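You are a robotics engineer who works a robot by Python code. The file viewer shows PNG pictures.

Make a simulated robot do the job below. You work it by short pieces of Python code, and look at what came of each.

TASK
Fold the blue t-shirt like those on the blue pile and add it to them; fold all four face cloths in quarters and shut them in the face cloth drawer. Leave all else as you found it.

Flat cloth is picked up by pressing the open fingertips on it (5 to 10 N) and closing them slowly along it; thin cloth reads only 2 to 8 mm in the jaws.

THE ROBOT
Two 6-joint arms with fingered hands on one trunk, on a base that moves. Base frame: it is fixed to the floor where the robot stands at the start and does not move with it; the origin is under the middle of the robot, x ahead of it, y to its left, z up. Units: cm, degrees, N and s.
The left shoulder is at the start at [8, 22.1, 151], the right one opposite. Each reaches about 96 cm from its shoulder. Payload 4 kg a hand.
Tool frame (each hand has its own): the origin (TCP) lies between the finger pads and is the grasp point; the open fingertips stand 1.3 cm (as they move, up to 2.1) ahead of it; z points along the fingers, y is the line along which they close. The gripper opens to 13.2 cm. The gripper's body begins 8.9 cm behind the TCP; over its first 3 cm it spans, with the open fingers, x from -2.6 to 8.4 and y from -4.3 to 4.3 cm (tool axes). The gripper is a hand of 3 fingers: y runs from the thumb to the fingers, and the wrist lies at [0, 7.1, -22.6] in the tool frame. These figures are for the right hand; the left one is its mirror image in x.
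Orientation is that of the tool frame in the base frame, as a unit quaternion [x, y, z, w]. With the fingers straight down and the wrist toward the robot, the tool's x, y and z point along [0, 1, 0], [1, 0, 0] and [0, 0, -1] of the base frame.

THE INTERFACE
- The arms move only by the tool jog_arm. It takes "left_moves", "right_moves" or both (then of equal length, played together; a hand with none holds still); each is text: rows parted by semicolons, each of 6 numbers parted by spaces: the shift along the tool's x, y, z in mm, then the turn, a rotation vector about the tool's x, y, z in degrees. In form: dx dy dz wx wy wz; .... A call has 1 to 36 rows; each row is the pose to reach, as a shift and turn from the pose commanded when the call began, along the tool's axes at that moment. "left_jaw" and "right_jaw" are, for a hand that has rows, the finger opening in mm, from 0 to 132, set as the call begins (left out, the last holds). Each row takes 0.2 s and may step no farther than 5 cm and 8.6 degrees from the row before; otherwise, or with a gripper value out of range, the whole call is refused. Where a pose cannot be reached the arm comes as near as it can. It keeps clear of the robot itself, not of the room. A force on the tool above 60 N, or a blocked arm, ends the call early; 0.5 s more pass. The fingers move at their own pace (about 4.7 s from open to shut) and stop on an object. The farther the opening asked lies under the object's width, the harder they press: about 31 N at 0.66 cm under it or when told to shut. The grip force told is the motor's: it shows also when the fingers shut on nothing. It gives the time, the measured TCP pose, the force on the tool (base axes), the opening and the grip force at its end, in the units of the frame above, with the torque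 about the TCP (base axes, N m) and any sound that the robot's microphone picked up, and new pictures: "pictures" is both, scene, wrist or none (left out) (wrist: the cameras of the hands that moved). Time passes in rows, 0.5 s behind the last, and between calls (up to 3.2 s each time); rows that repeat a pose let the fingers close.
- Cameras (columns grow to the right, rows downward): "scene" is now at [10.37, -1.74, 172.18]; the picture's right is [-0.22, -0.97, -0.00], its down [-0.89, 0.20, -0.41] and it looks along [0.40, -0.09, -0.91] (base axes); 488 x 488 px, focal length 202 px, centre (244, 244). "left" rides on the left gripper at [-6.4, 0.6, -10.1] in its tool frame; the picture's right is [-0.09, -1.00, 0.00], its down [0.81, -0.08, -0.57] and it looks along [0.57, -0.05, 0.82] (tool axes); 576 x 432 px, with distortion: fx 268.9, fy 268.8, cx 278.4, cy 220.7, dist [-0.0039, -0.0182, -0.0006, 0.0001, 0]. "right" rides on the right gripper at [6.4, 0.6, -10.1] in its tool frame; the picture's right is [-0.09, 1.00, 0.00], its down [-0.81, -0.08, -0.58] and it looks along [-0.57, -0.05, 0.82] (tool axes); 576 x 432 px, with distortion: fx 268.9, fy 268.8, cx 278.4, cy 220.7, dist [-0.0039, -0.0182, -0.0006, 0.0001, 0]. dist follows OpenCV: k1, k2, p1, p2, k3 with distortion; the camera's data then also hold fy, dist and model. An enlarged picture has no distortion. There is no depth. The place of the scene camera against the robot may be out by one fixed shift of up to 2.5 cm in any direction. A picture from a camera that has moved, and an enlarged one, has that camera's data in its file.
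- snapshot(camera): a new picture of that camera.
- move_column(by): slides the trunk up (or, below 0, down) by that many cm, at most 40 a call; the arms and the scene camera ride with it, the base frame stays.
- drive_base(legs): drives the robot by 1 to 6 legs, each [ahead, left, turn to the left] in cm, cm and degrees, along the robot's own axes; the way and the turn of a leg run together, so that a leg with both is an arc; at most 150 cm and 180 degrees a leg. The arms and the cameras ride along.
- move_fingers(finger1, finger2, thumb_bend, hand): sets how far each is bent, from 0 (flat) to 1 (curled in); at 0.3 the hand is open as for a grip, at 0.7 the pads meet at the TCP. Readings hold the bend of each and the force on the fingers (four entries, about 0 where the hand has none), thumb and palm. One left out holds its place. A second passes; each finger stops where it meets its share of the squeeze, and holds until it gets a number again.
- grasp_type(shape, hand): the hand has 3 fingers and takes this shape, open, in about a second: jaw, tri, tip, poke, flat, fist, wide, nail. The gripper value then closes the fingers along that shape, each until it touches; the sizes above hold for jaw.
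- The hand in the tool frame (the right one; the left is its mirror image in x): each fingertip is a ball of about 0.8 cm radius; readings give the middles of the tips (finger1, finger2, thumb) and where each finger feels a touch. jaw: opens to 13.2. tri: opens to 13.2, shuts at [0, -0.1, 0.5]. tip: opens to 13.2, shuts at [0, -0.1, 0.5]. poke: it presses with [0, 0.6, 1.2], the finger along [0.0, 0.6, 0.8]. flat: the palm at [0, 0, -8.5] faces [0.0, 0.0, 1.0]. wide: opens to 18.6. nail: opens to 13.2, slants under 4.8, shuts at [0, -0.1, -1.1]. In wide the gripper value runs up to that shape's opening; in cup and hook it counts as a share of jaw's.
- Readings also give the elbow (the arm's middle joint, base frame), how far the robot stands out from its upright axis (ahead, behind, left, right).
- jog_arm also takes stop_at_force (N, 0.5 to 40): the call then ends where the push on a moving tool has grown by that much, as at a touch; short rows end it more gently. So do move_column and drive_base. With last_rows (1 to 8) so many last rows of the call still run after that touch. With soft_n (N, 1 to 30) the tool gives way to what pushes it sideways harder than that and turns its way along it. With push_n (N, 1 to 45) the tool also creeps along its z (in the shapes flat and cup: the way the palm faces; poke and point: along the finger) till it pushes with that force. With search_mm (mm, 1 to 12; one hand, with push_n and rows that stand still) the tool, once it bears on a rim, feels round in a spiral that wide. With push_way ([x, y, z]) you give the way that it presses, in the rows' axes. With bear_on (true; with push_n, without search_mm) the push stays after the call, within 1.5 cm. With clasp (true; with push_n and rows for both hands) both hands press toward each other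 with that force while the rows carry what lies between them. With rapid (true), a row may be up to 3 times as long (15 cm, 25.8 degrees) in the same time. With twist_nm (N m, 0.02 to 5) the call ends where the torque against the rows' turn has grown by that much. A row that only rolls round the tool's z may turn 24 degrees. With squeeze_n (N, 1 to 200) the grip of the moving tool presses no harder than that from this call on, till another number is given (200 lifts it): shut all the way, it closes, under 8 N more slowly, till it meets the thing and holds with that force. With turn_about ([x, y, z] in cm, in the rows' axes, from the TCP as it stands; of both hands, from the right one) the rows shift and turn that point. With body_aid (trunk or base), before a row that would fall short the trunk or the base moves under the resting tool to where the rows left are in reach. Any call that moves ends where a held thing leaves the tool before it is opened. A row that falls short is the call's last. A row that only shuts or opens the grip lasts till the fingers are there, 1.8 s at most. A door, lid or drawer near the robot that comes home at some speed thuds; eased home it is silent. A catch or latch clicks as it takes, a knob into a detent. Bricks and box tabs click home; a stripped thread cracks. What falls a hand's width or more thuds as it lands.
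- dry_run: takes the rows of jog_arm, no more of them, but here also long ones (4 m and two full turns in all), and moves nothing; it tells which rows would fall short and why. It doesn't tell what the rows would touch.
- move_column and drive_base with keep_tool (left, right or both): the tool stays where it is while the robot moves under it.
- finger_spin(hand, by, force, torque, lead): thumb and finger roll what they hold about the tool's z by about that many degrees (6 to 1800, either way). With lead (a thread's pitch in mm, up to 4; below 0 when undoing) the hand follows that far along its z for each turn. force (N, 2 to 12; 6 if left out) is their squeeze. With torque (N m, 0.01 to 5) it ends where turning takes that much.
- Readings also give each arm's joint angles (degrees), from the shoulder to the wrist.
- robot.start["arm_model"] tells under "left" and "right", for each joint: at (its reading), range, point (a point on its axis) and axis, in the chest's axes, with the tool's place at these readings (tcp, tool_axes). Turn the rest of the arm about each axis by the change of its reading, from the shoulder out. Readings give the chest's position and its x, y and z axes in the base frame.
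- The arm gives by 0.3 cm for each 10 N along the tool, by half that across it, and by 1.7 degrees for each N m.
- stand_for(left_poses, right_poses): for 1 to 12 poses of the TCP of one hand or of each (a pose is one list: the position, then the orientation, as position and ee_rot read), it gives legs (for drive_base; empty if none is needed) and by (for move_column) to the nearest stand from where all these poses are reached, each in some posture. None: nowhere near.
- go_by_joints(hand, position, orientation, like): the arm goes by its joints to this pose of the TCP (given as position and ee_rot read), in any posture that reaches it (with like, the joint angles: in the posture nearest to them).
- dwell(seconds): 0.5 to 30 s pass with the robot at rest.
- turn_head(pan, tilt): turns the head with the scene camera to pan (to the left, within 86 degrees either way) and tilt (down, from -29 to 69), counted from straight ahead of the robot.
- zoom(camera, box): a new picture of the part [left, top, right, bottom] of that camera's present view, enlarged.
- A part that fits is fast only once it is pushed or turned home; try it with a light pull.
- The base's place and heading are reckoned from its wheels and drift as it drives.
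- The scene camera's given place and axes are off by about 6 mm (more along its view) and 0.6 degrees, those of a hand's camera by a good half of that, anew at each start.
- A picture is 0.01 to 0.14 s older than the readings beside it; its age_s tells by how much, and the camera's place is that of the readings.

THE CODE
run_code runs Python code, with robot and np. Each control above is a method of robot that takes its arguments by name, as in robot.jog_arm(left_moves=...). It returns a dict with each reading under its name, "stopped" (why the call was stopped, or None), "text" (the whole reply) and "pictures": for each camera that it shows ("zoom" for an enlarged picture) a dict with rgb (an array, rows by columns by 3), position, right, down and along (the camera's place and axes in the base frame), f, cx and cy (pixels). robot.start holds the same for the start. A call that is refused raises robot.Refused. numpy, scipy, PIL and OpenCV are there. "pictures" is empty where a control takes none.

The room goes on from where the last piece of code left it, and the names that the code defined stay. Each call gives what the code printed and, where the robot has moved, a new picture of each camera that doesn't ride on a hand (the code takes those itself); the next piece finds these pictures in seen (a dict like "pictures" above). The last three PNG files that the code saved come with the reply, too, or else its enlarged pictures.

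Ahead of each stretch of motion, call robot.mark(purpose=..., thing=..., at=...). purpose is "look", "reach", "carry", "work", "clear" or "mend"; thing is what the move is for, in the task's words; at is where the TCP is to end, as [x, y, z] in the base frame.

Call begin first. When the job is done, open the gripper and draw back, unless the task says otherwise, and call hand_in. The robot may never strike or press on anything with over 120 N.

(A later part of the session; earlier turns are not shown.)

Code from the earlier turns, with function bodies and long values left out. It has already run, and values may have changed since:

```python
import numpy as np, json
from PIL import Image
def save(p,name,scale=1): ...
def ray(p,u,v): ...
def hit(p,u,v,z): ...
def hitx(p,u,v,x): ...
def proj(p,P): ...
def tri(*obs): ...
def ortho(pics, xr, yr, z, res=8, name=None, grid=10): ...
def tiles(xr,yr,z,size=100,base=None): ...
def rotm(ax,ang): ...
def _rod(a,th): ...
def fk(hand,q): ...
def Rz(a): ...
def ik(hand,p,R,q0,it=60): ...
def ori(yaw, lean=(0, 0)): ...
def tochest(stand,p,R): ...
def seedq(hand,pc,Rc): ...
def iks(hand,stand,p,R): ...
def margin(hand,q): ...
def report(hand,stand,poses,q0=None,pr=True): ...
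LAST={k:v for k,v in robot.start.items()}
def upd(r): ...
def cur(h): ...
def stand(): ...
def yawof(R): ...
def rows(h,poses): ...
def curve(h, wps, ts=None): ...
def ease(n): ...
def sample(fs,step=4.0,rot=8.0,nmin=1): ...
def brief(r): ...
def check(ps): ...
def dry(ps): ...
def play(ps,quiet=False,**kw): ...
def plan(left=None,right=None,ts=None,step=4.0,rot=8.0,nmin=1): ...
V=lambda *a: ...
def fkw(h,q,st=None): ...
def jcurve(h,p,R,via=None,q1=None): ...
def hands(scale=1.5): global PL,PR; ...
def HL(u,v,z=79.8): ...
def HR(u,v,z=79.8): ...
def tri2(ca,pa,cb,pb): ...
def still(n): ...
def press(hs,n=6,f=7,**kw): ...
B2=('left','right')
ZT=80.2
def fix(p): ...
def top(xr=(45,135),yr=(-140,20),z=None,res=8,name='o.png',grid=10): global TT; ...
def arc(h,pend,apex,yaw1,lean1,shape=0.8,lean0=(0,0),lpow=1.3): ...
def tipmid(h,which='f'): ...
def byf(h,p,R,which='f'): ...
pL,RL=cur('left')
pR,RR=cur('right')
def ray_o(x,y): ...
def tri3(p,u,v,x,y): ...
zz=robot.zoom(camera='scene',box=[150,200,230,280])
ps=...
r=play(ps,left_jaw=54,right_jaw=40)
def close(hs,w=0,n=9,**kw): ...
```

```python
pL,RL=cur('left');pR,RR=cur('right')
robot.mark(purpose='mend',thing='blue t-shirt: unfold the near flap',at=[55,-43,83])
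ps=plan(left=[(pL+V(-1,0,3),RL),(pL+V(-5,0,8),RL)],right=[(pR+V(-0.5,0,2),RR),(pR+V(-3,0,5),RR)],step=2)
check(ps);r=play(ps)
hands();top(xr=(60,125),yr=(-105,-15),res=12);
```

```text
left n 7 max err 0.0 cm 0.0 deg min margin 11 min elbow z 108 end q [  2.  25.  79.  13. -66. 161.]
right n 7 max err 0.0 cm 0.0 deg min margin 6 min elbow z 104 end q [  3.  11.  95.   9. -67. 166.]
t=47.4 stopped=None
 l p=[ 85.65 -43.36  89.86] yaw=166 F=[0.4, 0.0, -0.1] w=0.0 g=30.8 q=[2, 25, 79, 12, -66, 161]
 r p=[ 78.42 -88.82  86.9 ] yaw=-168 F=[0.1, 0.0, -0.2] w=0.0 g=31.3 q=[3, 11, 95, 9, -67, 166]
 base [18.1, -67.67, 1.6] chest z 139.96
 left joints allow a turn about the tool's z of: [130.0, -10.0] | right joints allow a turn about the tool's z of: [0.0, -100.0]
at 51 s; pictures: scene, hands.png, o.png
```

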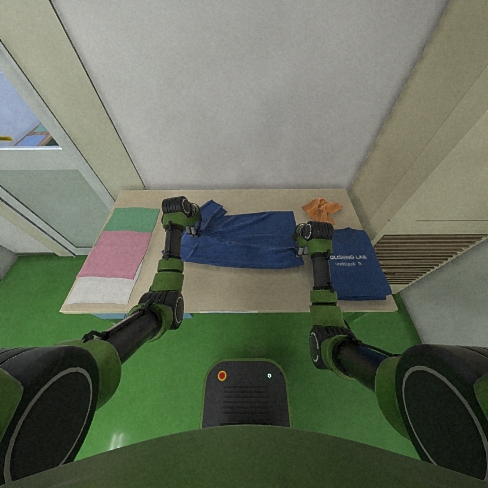

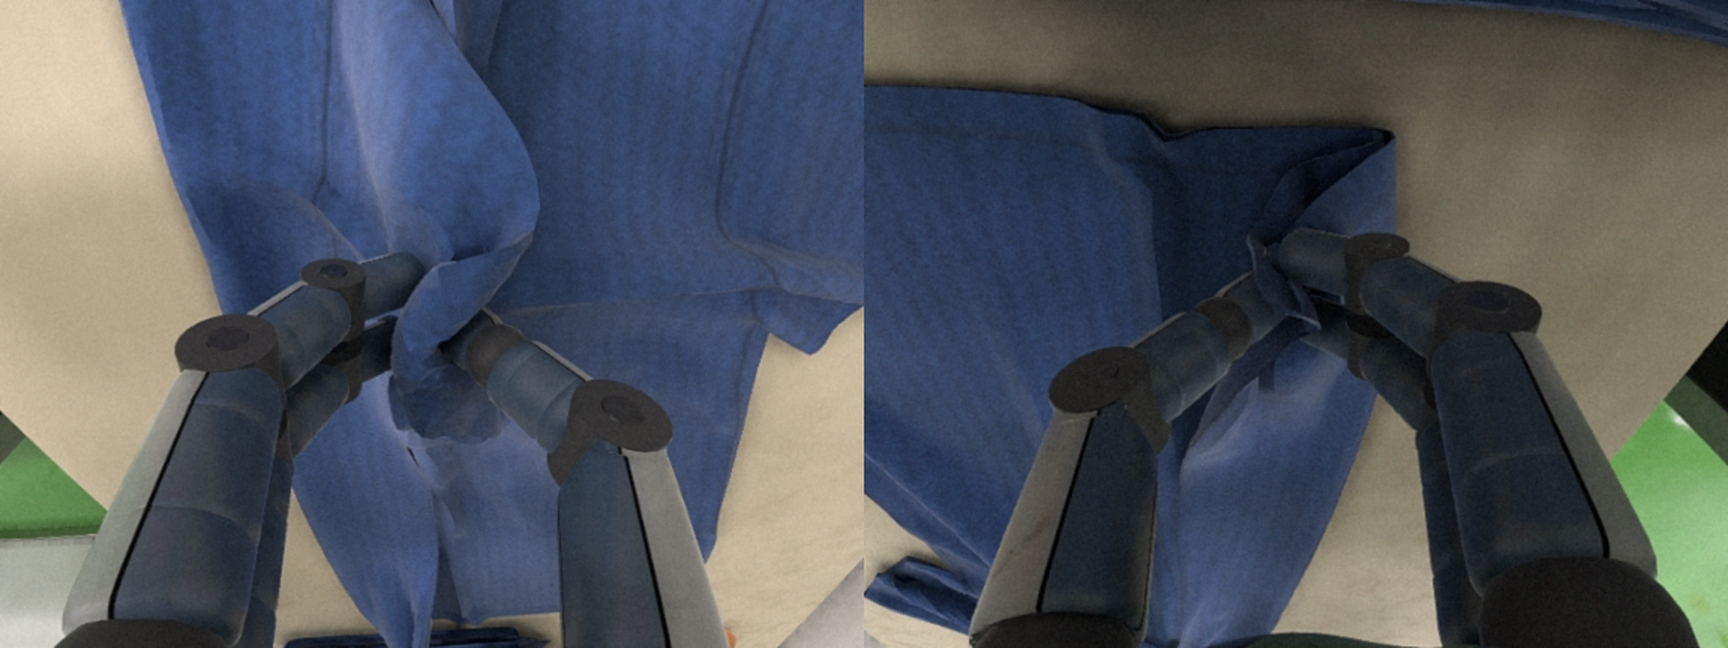

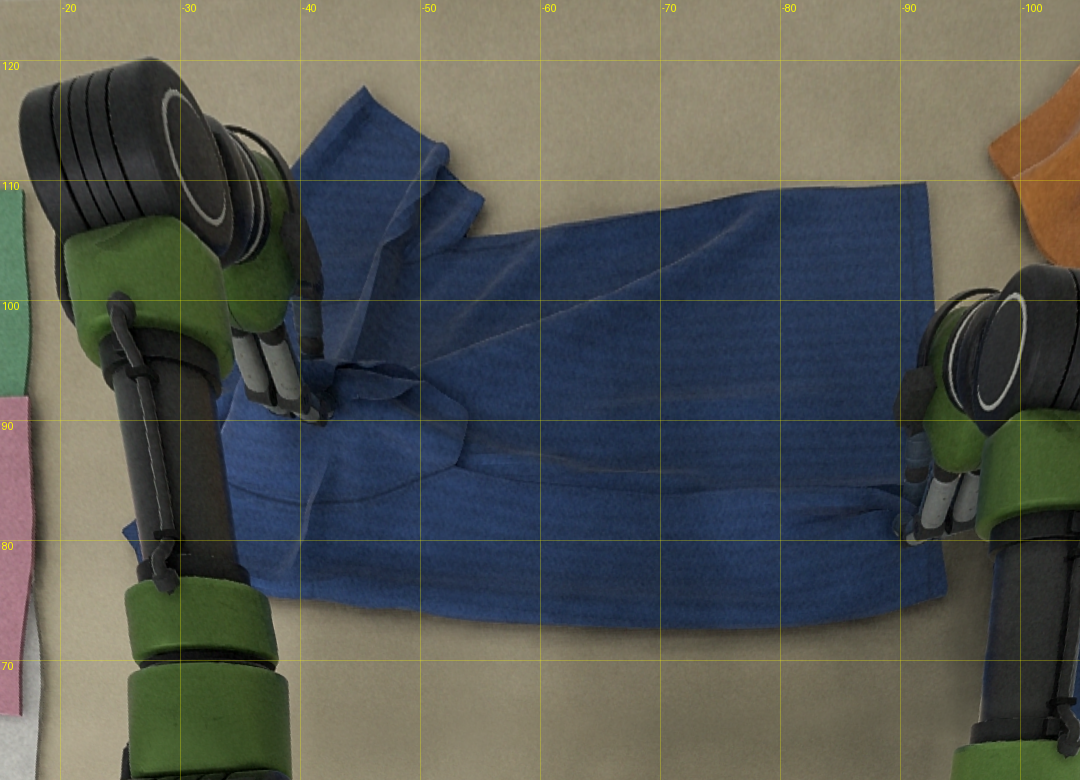

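```python
pL,RL=cur('left')
robot.mark(purpose='mend',thing='blue t-shirt near sleeve: grip anew',at=[89.8,-43.3,83.2])
ps=plan(left=[(V(89.8,-43.3,83.2),RL)],step=2);r=play(ps,quiet=True)
r=close(('left',),w=24,n=5)
hands()
zz=robot.zoom(camera='left',box=[200,100,400,320]);save(zz['pictures']['zoom'],'z.png',1.5)
```

```text
t=54.9 stopped=None
 l p=[ 89.75 -43.29  83.25] yaw=166 F=[0.0, 0.2, 0.5] w=2.55 g=0.1 q=[2, 33, 56, 14, -51, 157]
 r p=[ 78.42 -88.82  86.9 ] yaw=-168 F=[0.3, -0.1, -0.3] w=0.0 g=31.0 q=[3, 11, 95, 9, -67, 166]
 base [18.1, -67.67, 1.6] chest z 139.96
 left joints allow a turn about the tool's z of: [60.0, -10.0]
at 55 s; pictures: scene, hands.png, z.png
```

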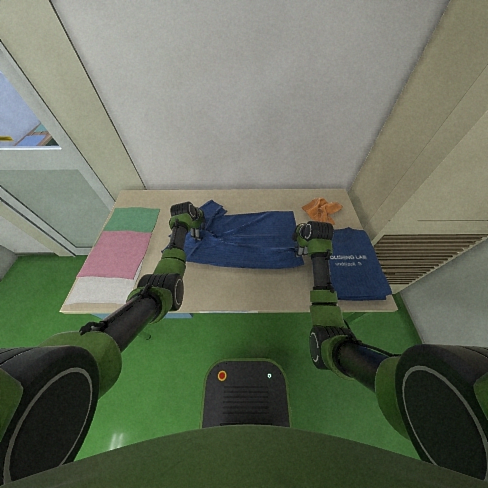

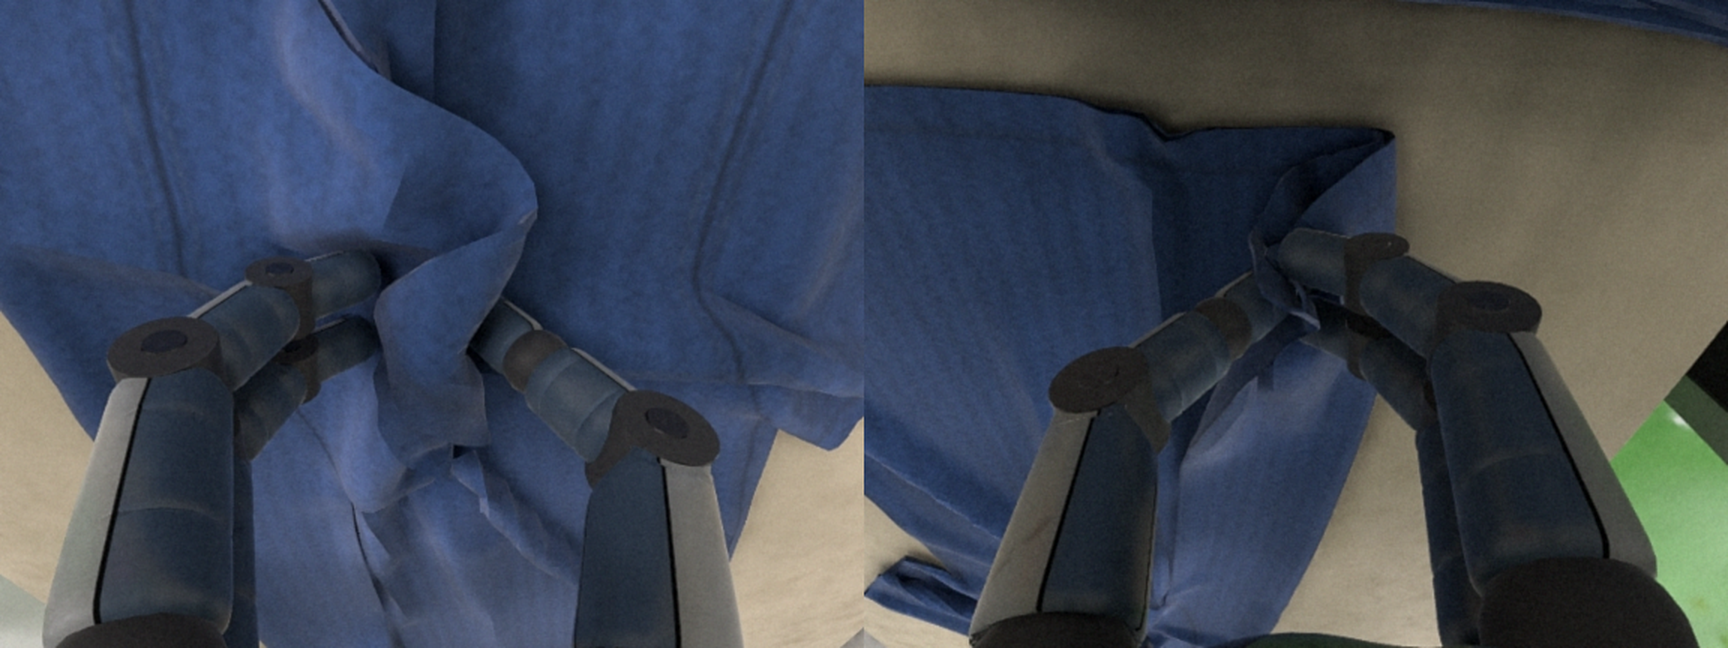

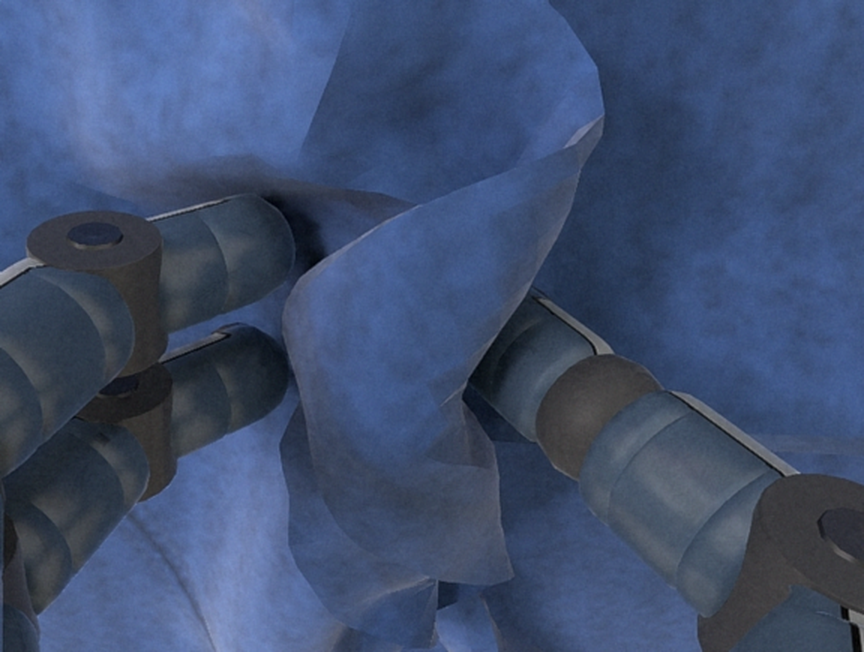

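```python
pL,RL=cur('left')
ps={'left':[(pL+V(0,0,0.4),RL),(pL+V(0,0,0.7),RL)]+[(pL+V(0,0,0.8),RL)]*5}
r=play(ps,left_jaw=0)
pL,RL=cur('left')
robot.mark(purpose='mend',thing='blue t-shirt: unfold the near flap',at=[55,-43,83])
ps=plan(left=[(pL+V(-1,0,2),RL),(pL+V(-6,0.5,6),RL)],step=2);r=play(ps)
hands();top(xr=(60,125),yr=(-105,-15),res=12);
```

```text
t=57.1 stopped=None
 l p=[ 89.78 -43.29  84.05] yaw=166 F=[-0.7, -0.3, -0.4] w=0.0 g=31.1 q=[2, 33, 58, 14, -52, 158]
 r p=[ 78.42 -88.82  86.9 ] yaw=-168 F=[-0.1, -0.1, -0.3] w=0.0 g=31.2 q=[3, 11, 95, 9, -67, 166]
 base [18.1, -67.67, 1.6] chest z 139.96
 left joints allow a turn about the tool's z of: [60.0, -10.0]
t=59.1 stopped=None
 l p=[ 83.76 -42.8   90.05] yaw=166 F=[0.7, -0.2, -0.6] w=0.0 g=30.6 q=[3, 22, 84, 13, -68, 161]
 r p=[ 78.43 -88.82  86.89] yaw=-168 F=[0.0, -0.1, -0.3] w=0.0 g=31.7 q=[3, 11, 95, 9, -67, 166]
 base [18.1, -67.67, 1.6] chest z 139.96
 left joints allow a turn about the tool's z of: [100.0, -10.0]
at 63 s; pictures: scene, hands.png, o.png
```

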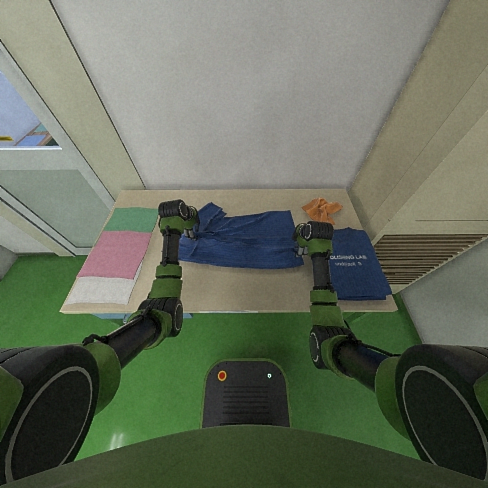

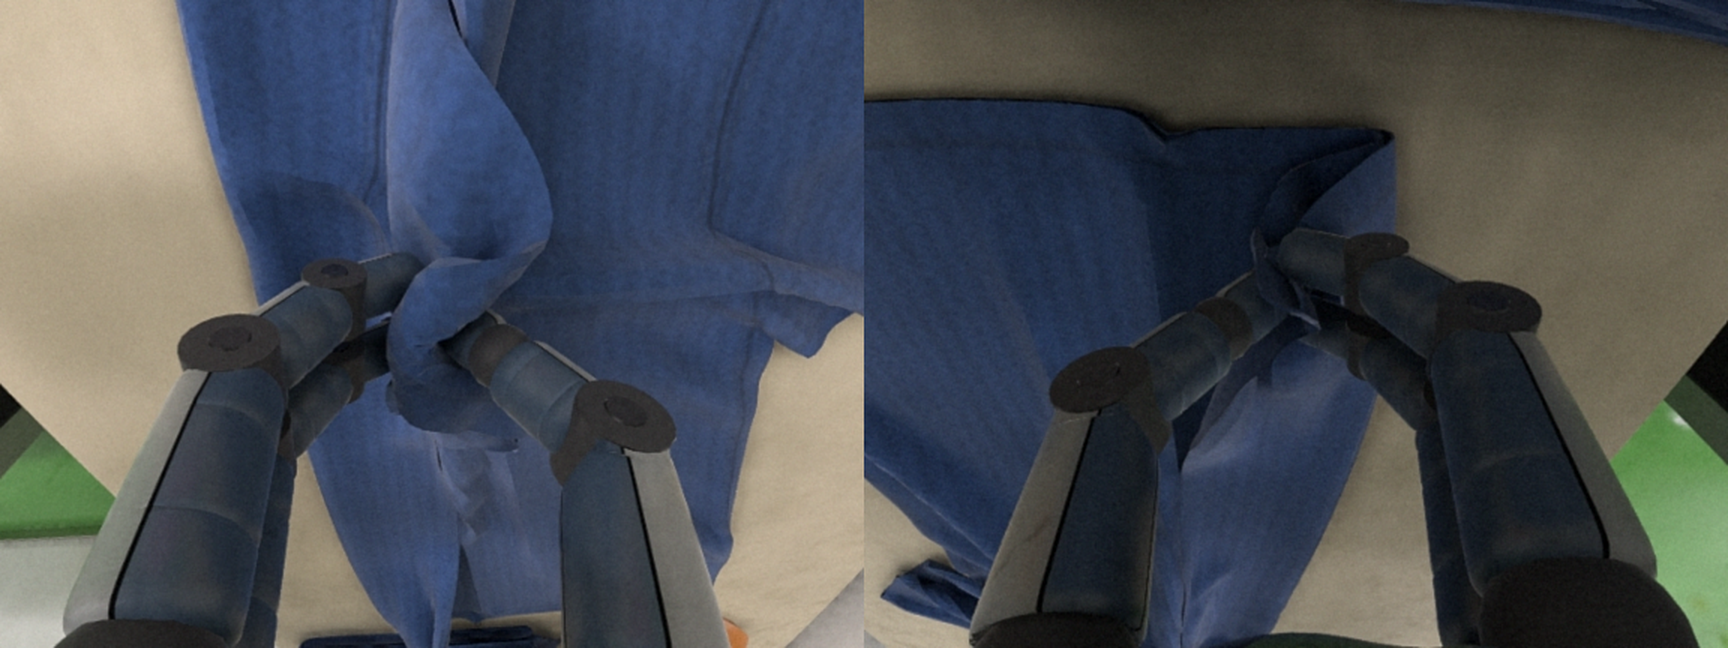

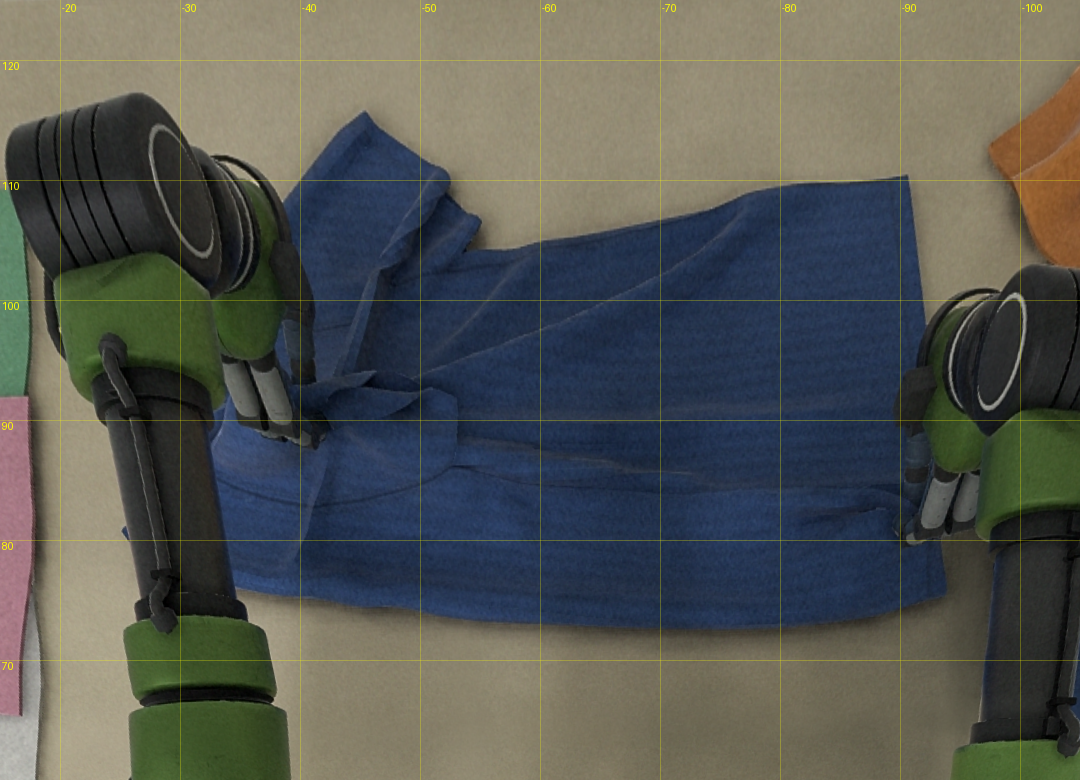

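```python
robot.mark(purpose='mend',thing='blue t-shirt near sleeve: let the base layer drop',at=list(cur('left')[0]))
r=close(('left',),w=40,n=7)
hands();top(xr=(60,125),yr=(-105,-15),res=12);
zz=robot.zoom(camera='left',box=[180,40,420,340]);save(zz['pictures']['zoom'],'z.png',1.5)
```

```text
t=65.4 stopped=None
 l p=[ 83.75 -42.8   90.06] yaw=166 F=[0.5, -0.2, 0.2] w=4.15 g=0.0 q=[3, 22, 84, 13, -68, 161]
 r p=[ 78.41 -88.82  86.9 ] yaw=-168 F=[0.2, -0.2, -0.3] w=0.0 g=30.5 q=[3, 11, 95, 9, -67, 166]
 base [18.1, -67.67, 1.6] chest z 139.96
 left joints allow a turn about the tool's z of: [100.0, -10.0]
at 67 s; pictures: scene, hands.png, o.png, z.png
```

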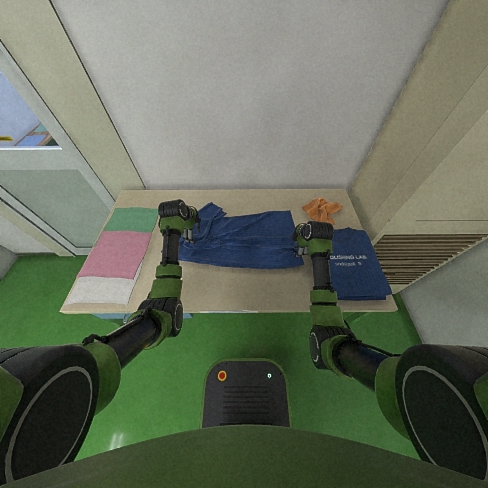

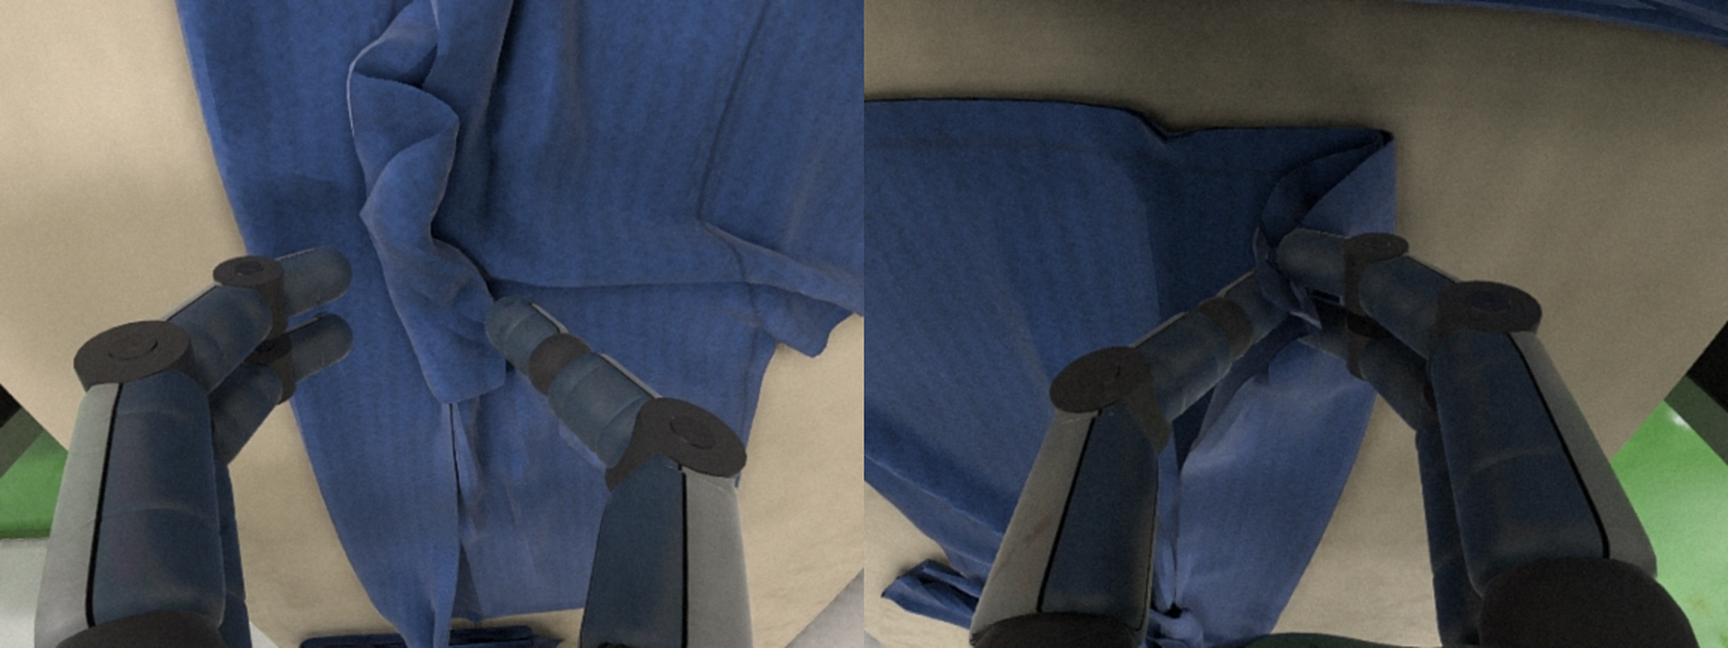

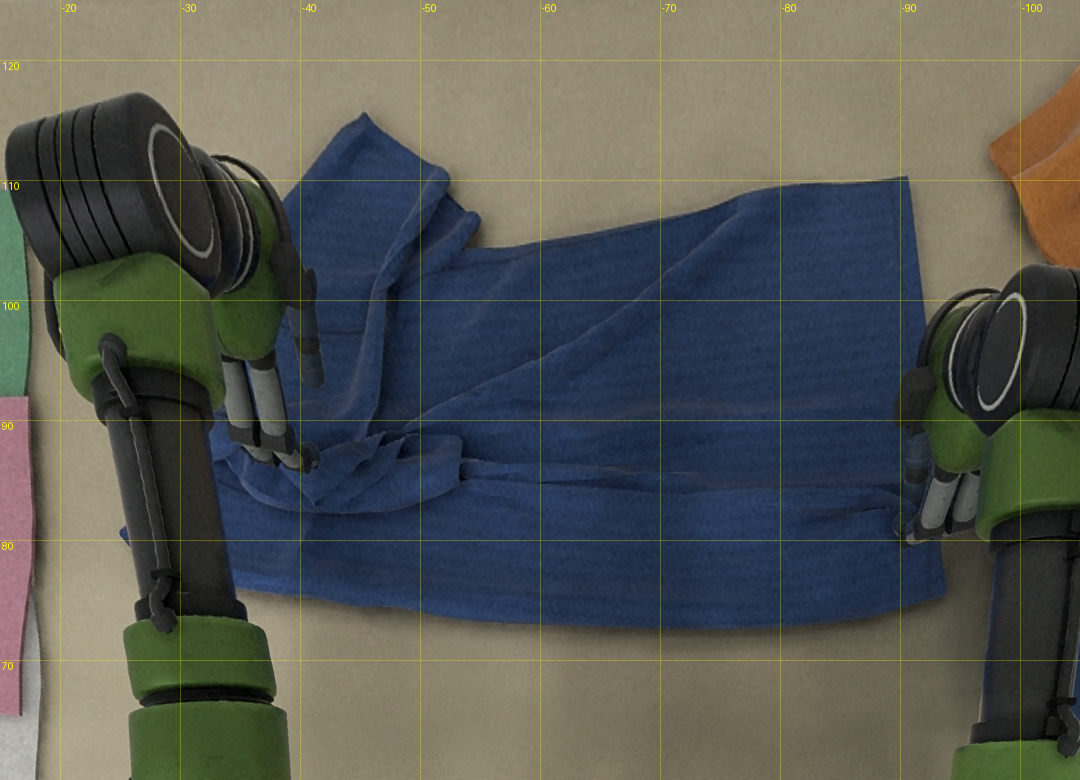

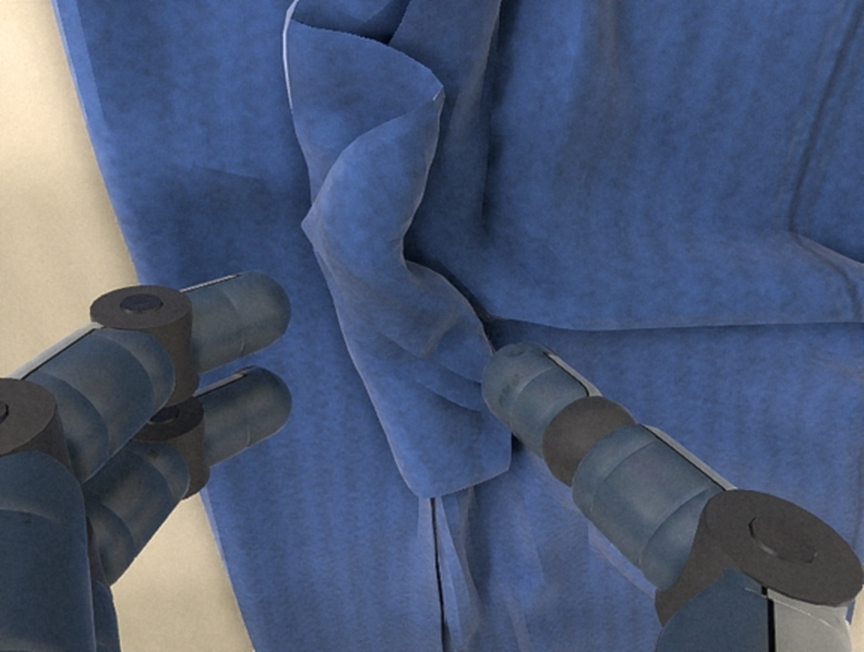

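```python
for nm,(u,v),(x,y) in [('tip',(362,215),(83,-41.3)),('low1',(447,402),(85.2,-53.3)),('low2',(505,385),(88.6,-53.3)),('sh',(355,65),(85.5,-35)),('far sleeve low',(820,356),(106.8,-55))]:
    print(nm,tri3(PL,u/1.5,v/1.5,x,y),HL(u,v,81.5))
zz=robot.zoom(camera='scene',box=[170,215,230,275]);zz2=robot.zoom(camera='right',box=[100,330,300,432]);zz3=robot.zoom(camera='left',box=[210,0,370,160])
```

```text
tip [ 81.45 -41.98  82.51] [ 81.22 -42.26  81.5 ]
low1 [ 83.75 -53.78  82.62] [ 83.83 -55.09  81.5 ]
low2 [ 87.42 -53.63  81.97] [ 87.57 -54.16  81.5 ]
sh [ 82.7  -36.49  84.23] [ 82.3  -36.43  81.5 ]
far sleeve low [106.57 -55.02  81.04] [106.65 -54.79  81.5 ]
at 67 s; pictures: 191_zoom.png, 192_zoom.png, 193_zoom.png
```

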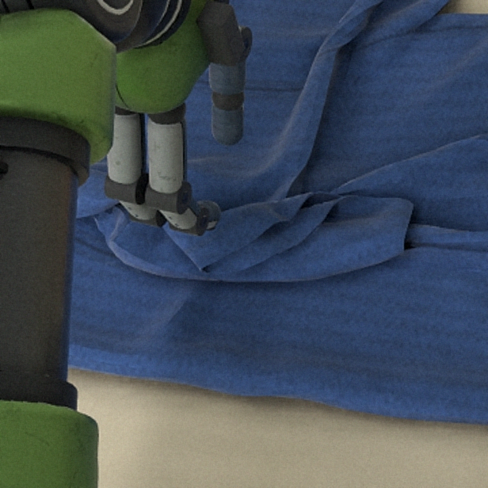

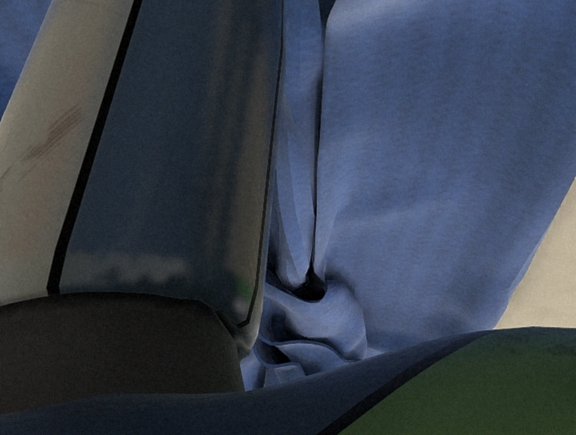

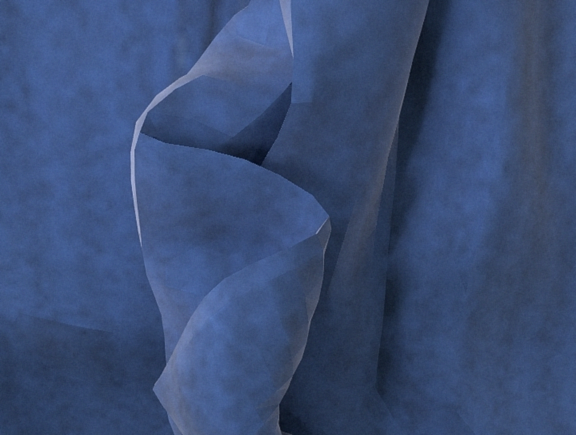

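```python
RL=ori(166,(25,0))
robot.mark(purpose='mend',thing='blue t-shirt near sleeve tip',at=[81.6,-41.2,83.2])
ps=plan(left=[(V(80.6,-41.4,86),ori(166,(18,0))),(V(81.5,-41.2,83.3),RL)],step=2);check(ps);r=play(ps,left_jaw=32)
p,R=cur('left');print([p+R@np.array(t) for t in LAST['left_fingertips']])
hands()
zz=robot.zoom(camera='left',box=[180,60,400,320]);save(zz['pictures']['zoom'],'z.png',1.5)
```

```text
left n 6 max err 0.0 cm 0.0 deg min margin 12 min elbow z 103 end q [  6.   4.  89.  30. -33. 140.]
t=68.4 stopped=None
 l p=[ 81.55 -41.1   83.29] yaw=164 F=[-1.3, 0.2, 1.5] w=3.15 g=0.1 q=[6, 4, 89, 30, -34, 139]
 r p=[ 78.43 -88.81  86.9 ] yaw=-168 F=[0.2, -0.1, -0.5] w=0.0 g=30.8 q=[3, 11, 95, 9, -67, 166]
 base [18.1, -67.67, 1.6] chest z 139.96
 left joints allow a turn about the tool's z of: [330.0, -10.0]
[array([ 79.9 , -39.35,  81.98]), array([ 79.4 , -41.68,  81.83]), array([ 83.92, -41.67,  83.88])]
at 68 s; pictures: scene, hands.png, z.png
```

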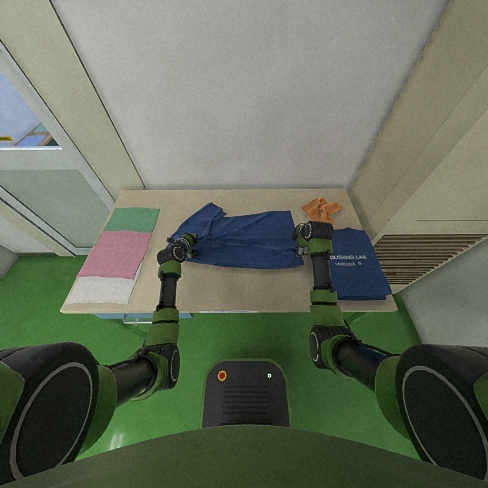

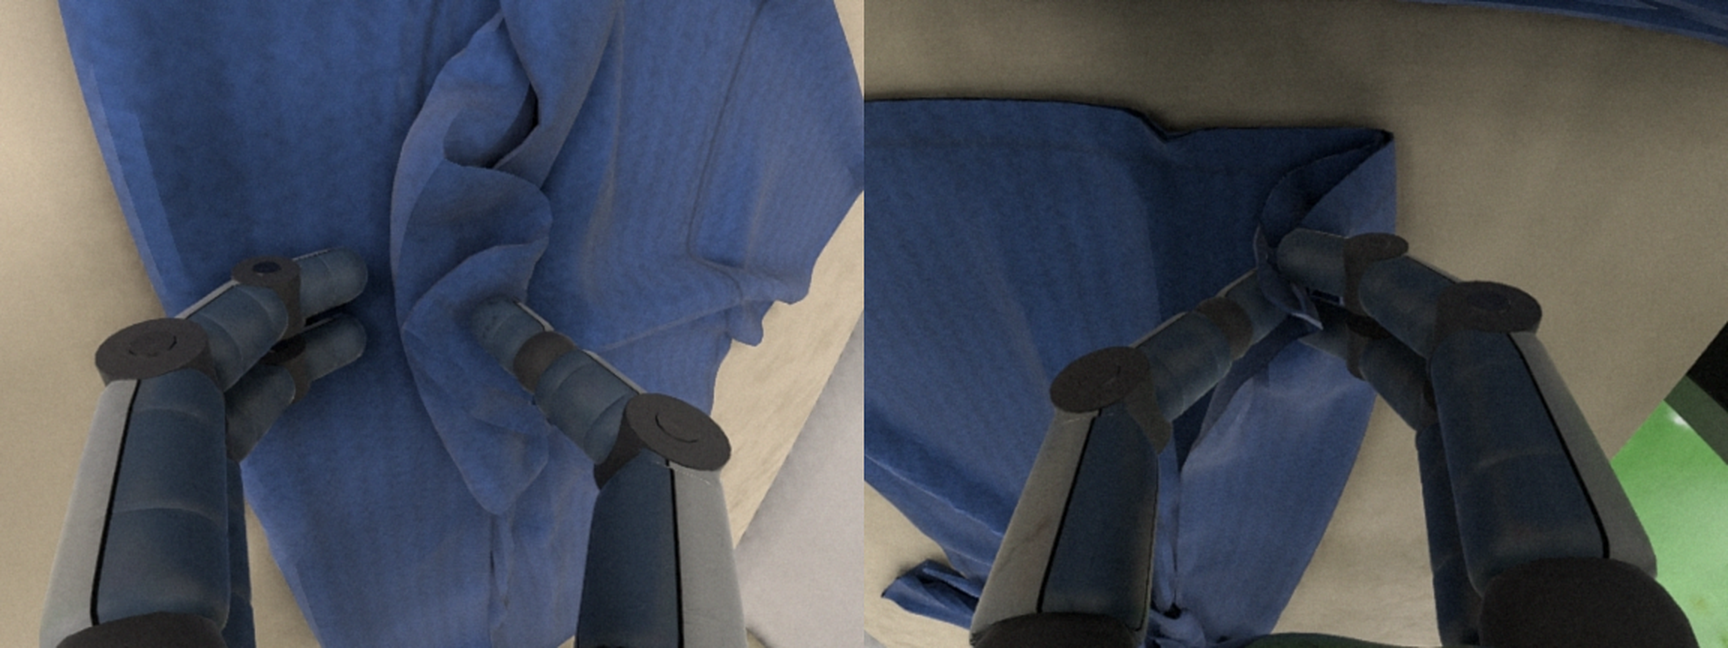

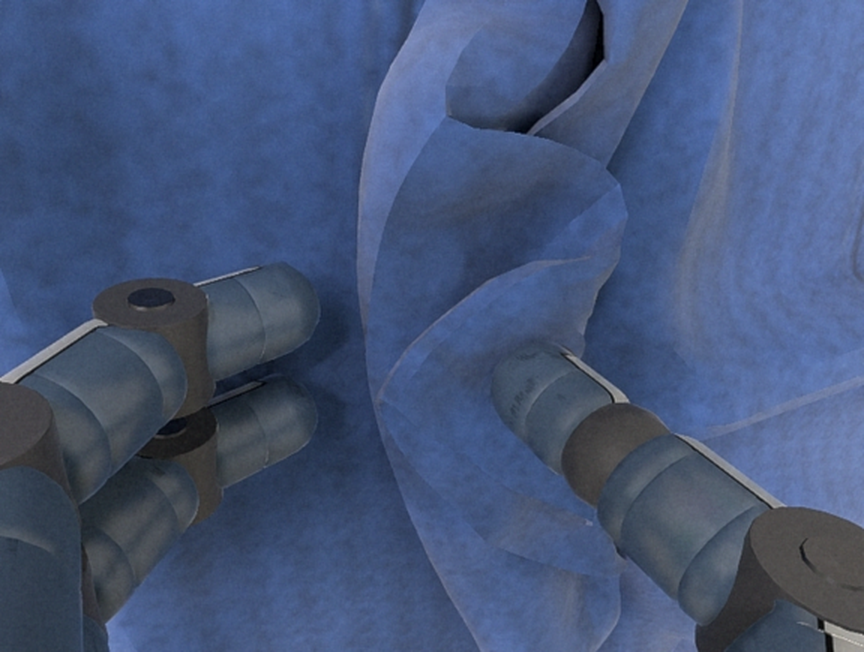

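```python
pL,RL=cur('left')
ps={'left':[(pL+V(-0.1,0,0.1)*i,RL) for i in range(1,6)]+[(pL+V(-0.5,0,0.5),RL)]*3}
r=play(ps,left_jaw=0,squeeze_n=10)
hands();Image.open('hands.png').save('before.png')
pL,RL=cur('left')
robot.mark(purpose='mend',thing='blue t-shirt: unfold the near flap',at=[55,-43,83])
ps=plan(left=[(pL+V(-1,0,2),RL),(pL+V(-5,0.3,6),ori(166,(12,0)))],step=2);r=play(ps)
hands();top(xr=(60,125),yr=(-105,-15),res=12);
```

```text
t=70.4 stopped=None
 l p=[ 81.01 -41.13  83.78] yaw=164 F=[-0.5, 0.5, 1.3] w=0.0 g=10.1 q=[6, 3, 91, 30, -35, 140]
 r p=[ 78.41 -88.82  86.91] yaw=-168 F=[-0.1, -0.2, -0.6] w=0.0 g=30.9 q=[3, 11, 95, 9, -67, 166]
 base [18.1, -67.67, 1.6] chest z 139.96
 left joints allow a turn about the tool's z of: [330.0, -10.0]
t=73.1 stopped=None
 l p=[ 76.01 -40.8   89.81] yaw=166 F=[-0.2, -0.4, 0.6] w=0.0 g=9.6 q=[7, 4, 106, 18, -60, 154]
 r p=[ 78.41 -88.81  86.91] yaw=-168 F=[0.0, -0.1, -0.4] w=0.0 g=30.9 q=[3, 11, 95, 9, -67, 166]
 base [18.1, -67.67, 1.6] chest z 139.96
 left joints allow a turn about the tool's z of: [90.0, -10.0]
at 74 s; pictures: scene, before.png, hands.png, o.png
```

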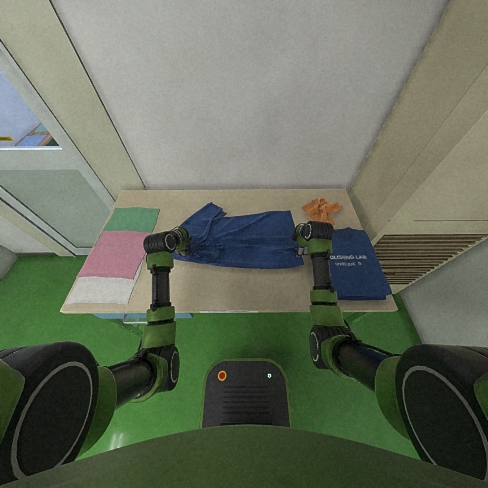

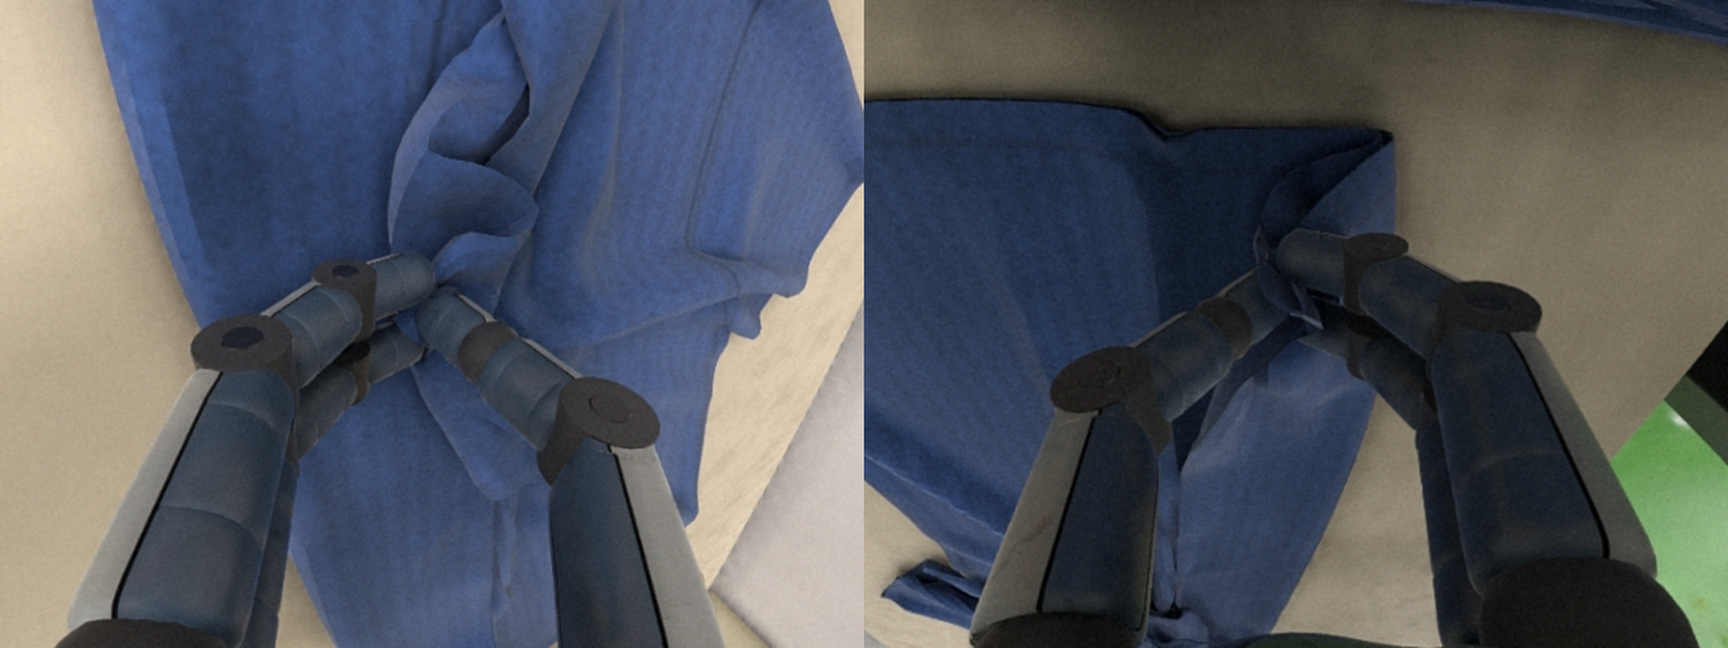

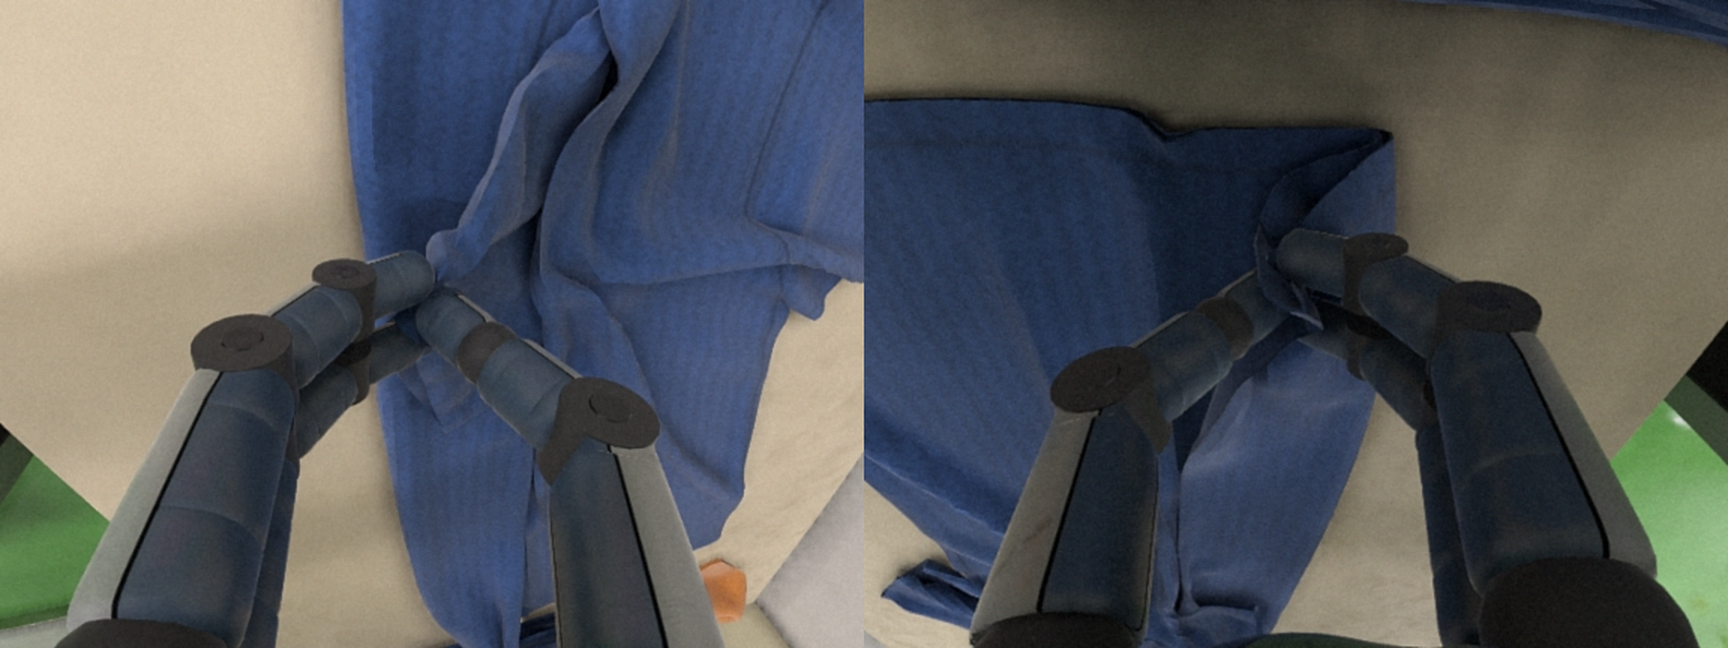

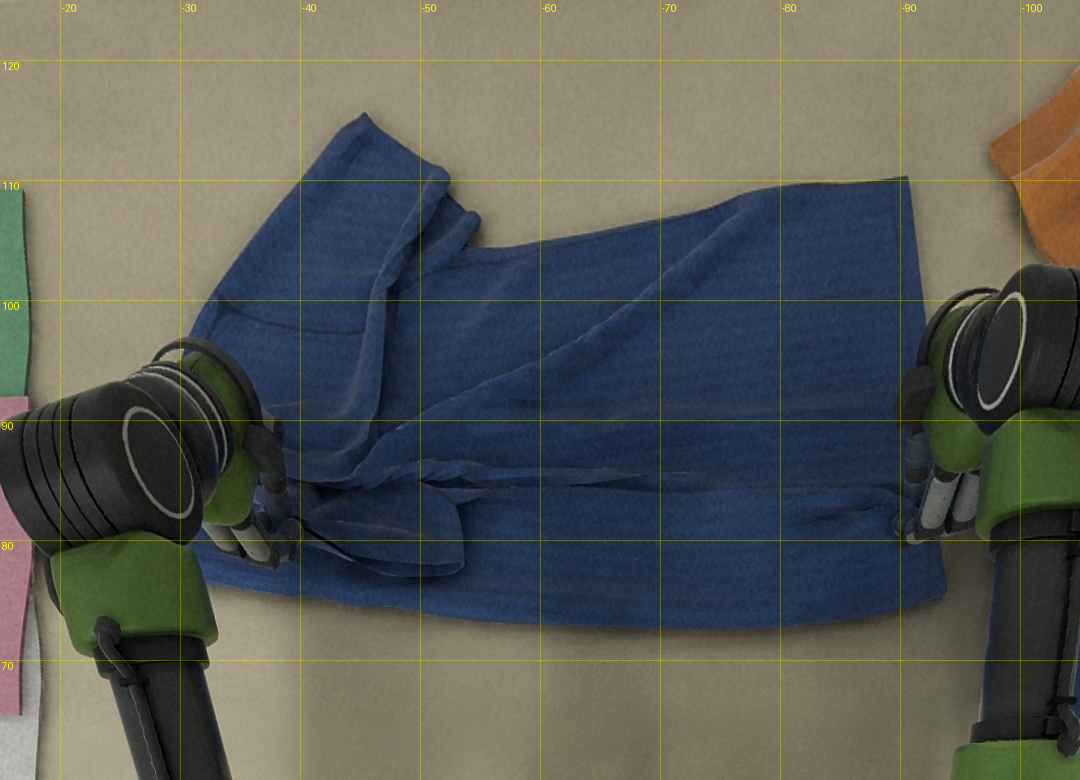

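```python
robot.mark(purpose='mend',thing='blue t-shirt: unfold the near flap and draw it flat',at=[48,-40.5,84])
ps=plan(left=[(V(72,-40.6,98),ori(165,(6,0))),(V(62,-40.5,96),ori(164)),(V(53,-40.5,87),ori(164)),(V(48,-40.5,84),ori(164))],
        right=[(V(75,-89.3,91),ori(-166)),(V(69,-89.8,90),ori(-165)),(V(64,-90.2,85.5),ori(-165)),(V(61,-90.3,83.5),ori(-165))],ts=[.25,.5,.8,1],step=2.2)
check(ps);d_=dry(ps)
if 'every row' in d_['text']:
    r=play(ps);hands();top(xr=(45,125),yr=(-105,-15),res=11)
```

```text
left n 24 max err 0.0 cm 0.0 deg min margin 13 min elbow z 102 end q [ 21. -33. 129.  26. -66. 137.]
right n 24 max err 0.0 cm 0.0 deg min margin 6 min elbow z 102 end q [  8. -16. 117.  15. -64. 157.]
dry: left hand would fall short: row 20, 21, 22, 23, 24 (row 20: the arm would meet the robot's body; short by 1.5 cm and 0.0 degrees; no clear posture reaches the last pose from here; it does with the base 7.1 cm ahead and 7.1 to the left; it does with the tool turned by [-7.0, 13.0, 0.0] degrees about the base axes; with body_aid the robot looks for a place from which the rows are in reach)
left fingertips at the last pose, as now bent (base frame): [[47.9, -39.4, 83.3], [47.2, -41.7, 83.5], [48.8, -40.9, 83.5]]
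right fingertips at the last pose, as now bent (base frame): [[60.6, -91.7, 83.1], [59.9, -89.4, 83.0], [61.4, -90.2, 83.1]]
at 74 s; pictures: scene
```

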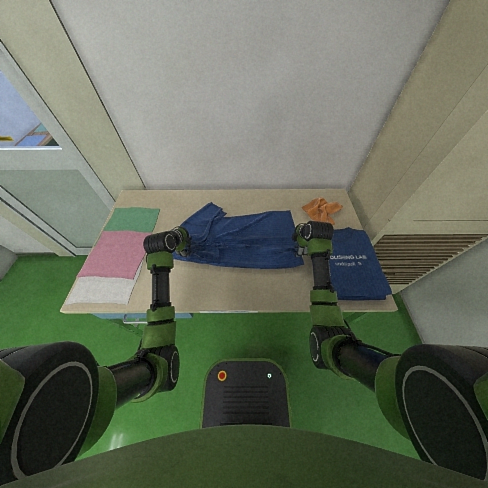

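```python
ps=plan(left=[(V(72,-40.6,98),ori(165,(4,0))),(V(62,-40.5,96),ori(164,(-4,3))),(V(53,-40.5,87),ori(164,(-12,7))),(V(47,-40.5,84),ori(164,(-18,10)))],
        right=[(V(75,-89.3,91),ori(-166)),(V(69,-89.8,90),ori(-165)),(V(64,-90.2,85.5),ori(-165)),(V(60.5,-90.3,83.5),ori(-165))],ts=[.25,.5,.8,1],step=2.2)
check(ps);d_=dry(ps)
if 'every row' in d_['text']:
    r=play(ps);hands();top(xr=(45,125),yr=(-105,-15),res=11)
```

```text
left n 23 max err 0.0 cm 0.0 deg min margin 12 min elbow z 102 end q [  5. -24. 126.   4. -82. 156.]
right n 23 max err 0.0 cm 0.0 deg min margin 6 min elbow z 102 end q [  8. -16. 118.  15. -64. 157.]
dry: every row is in reach
left fingertips at the last pose, as now bent (base frame): [[46.7, -39.3, 83.6], [46.1, -41.6, 83.6], [47.6, -40.8, 83.2]]
right fingertips at the last pose, as now bent (base frame): [[60.1, -91.7, 83.1], [59.4, -89.4, 83.0], [60.9, -90.2, 83.1]]
t=79.6 stopped=None
 l p=[ 46.99 -40.67  83.97] yaw=165 F=[0.9, 0.3, -0.6] w=0.0 g=10.2 q=[4, -24, 126, 4, -82, 157]
 r p=[ 60.51 -90.36  83.52] yaw=-165 F=[0.3, 0.1, 0.0] w=0.0 g=30.5 q=[8, -16, 118, 15, -64, 157]
 base [18.1, -67.67, 1.6] chest z 139.96
 left joints allow a turn about the tool's z of: [60.0, -10.0] | right joints allow a turn about the tool's z of: [10.0, -80.0]
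at 80 s; pictures: scene, hands.png, o.png
```

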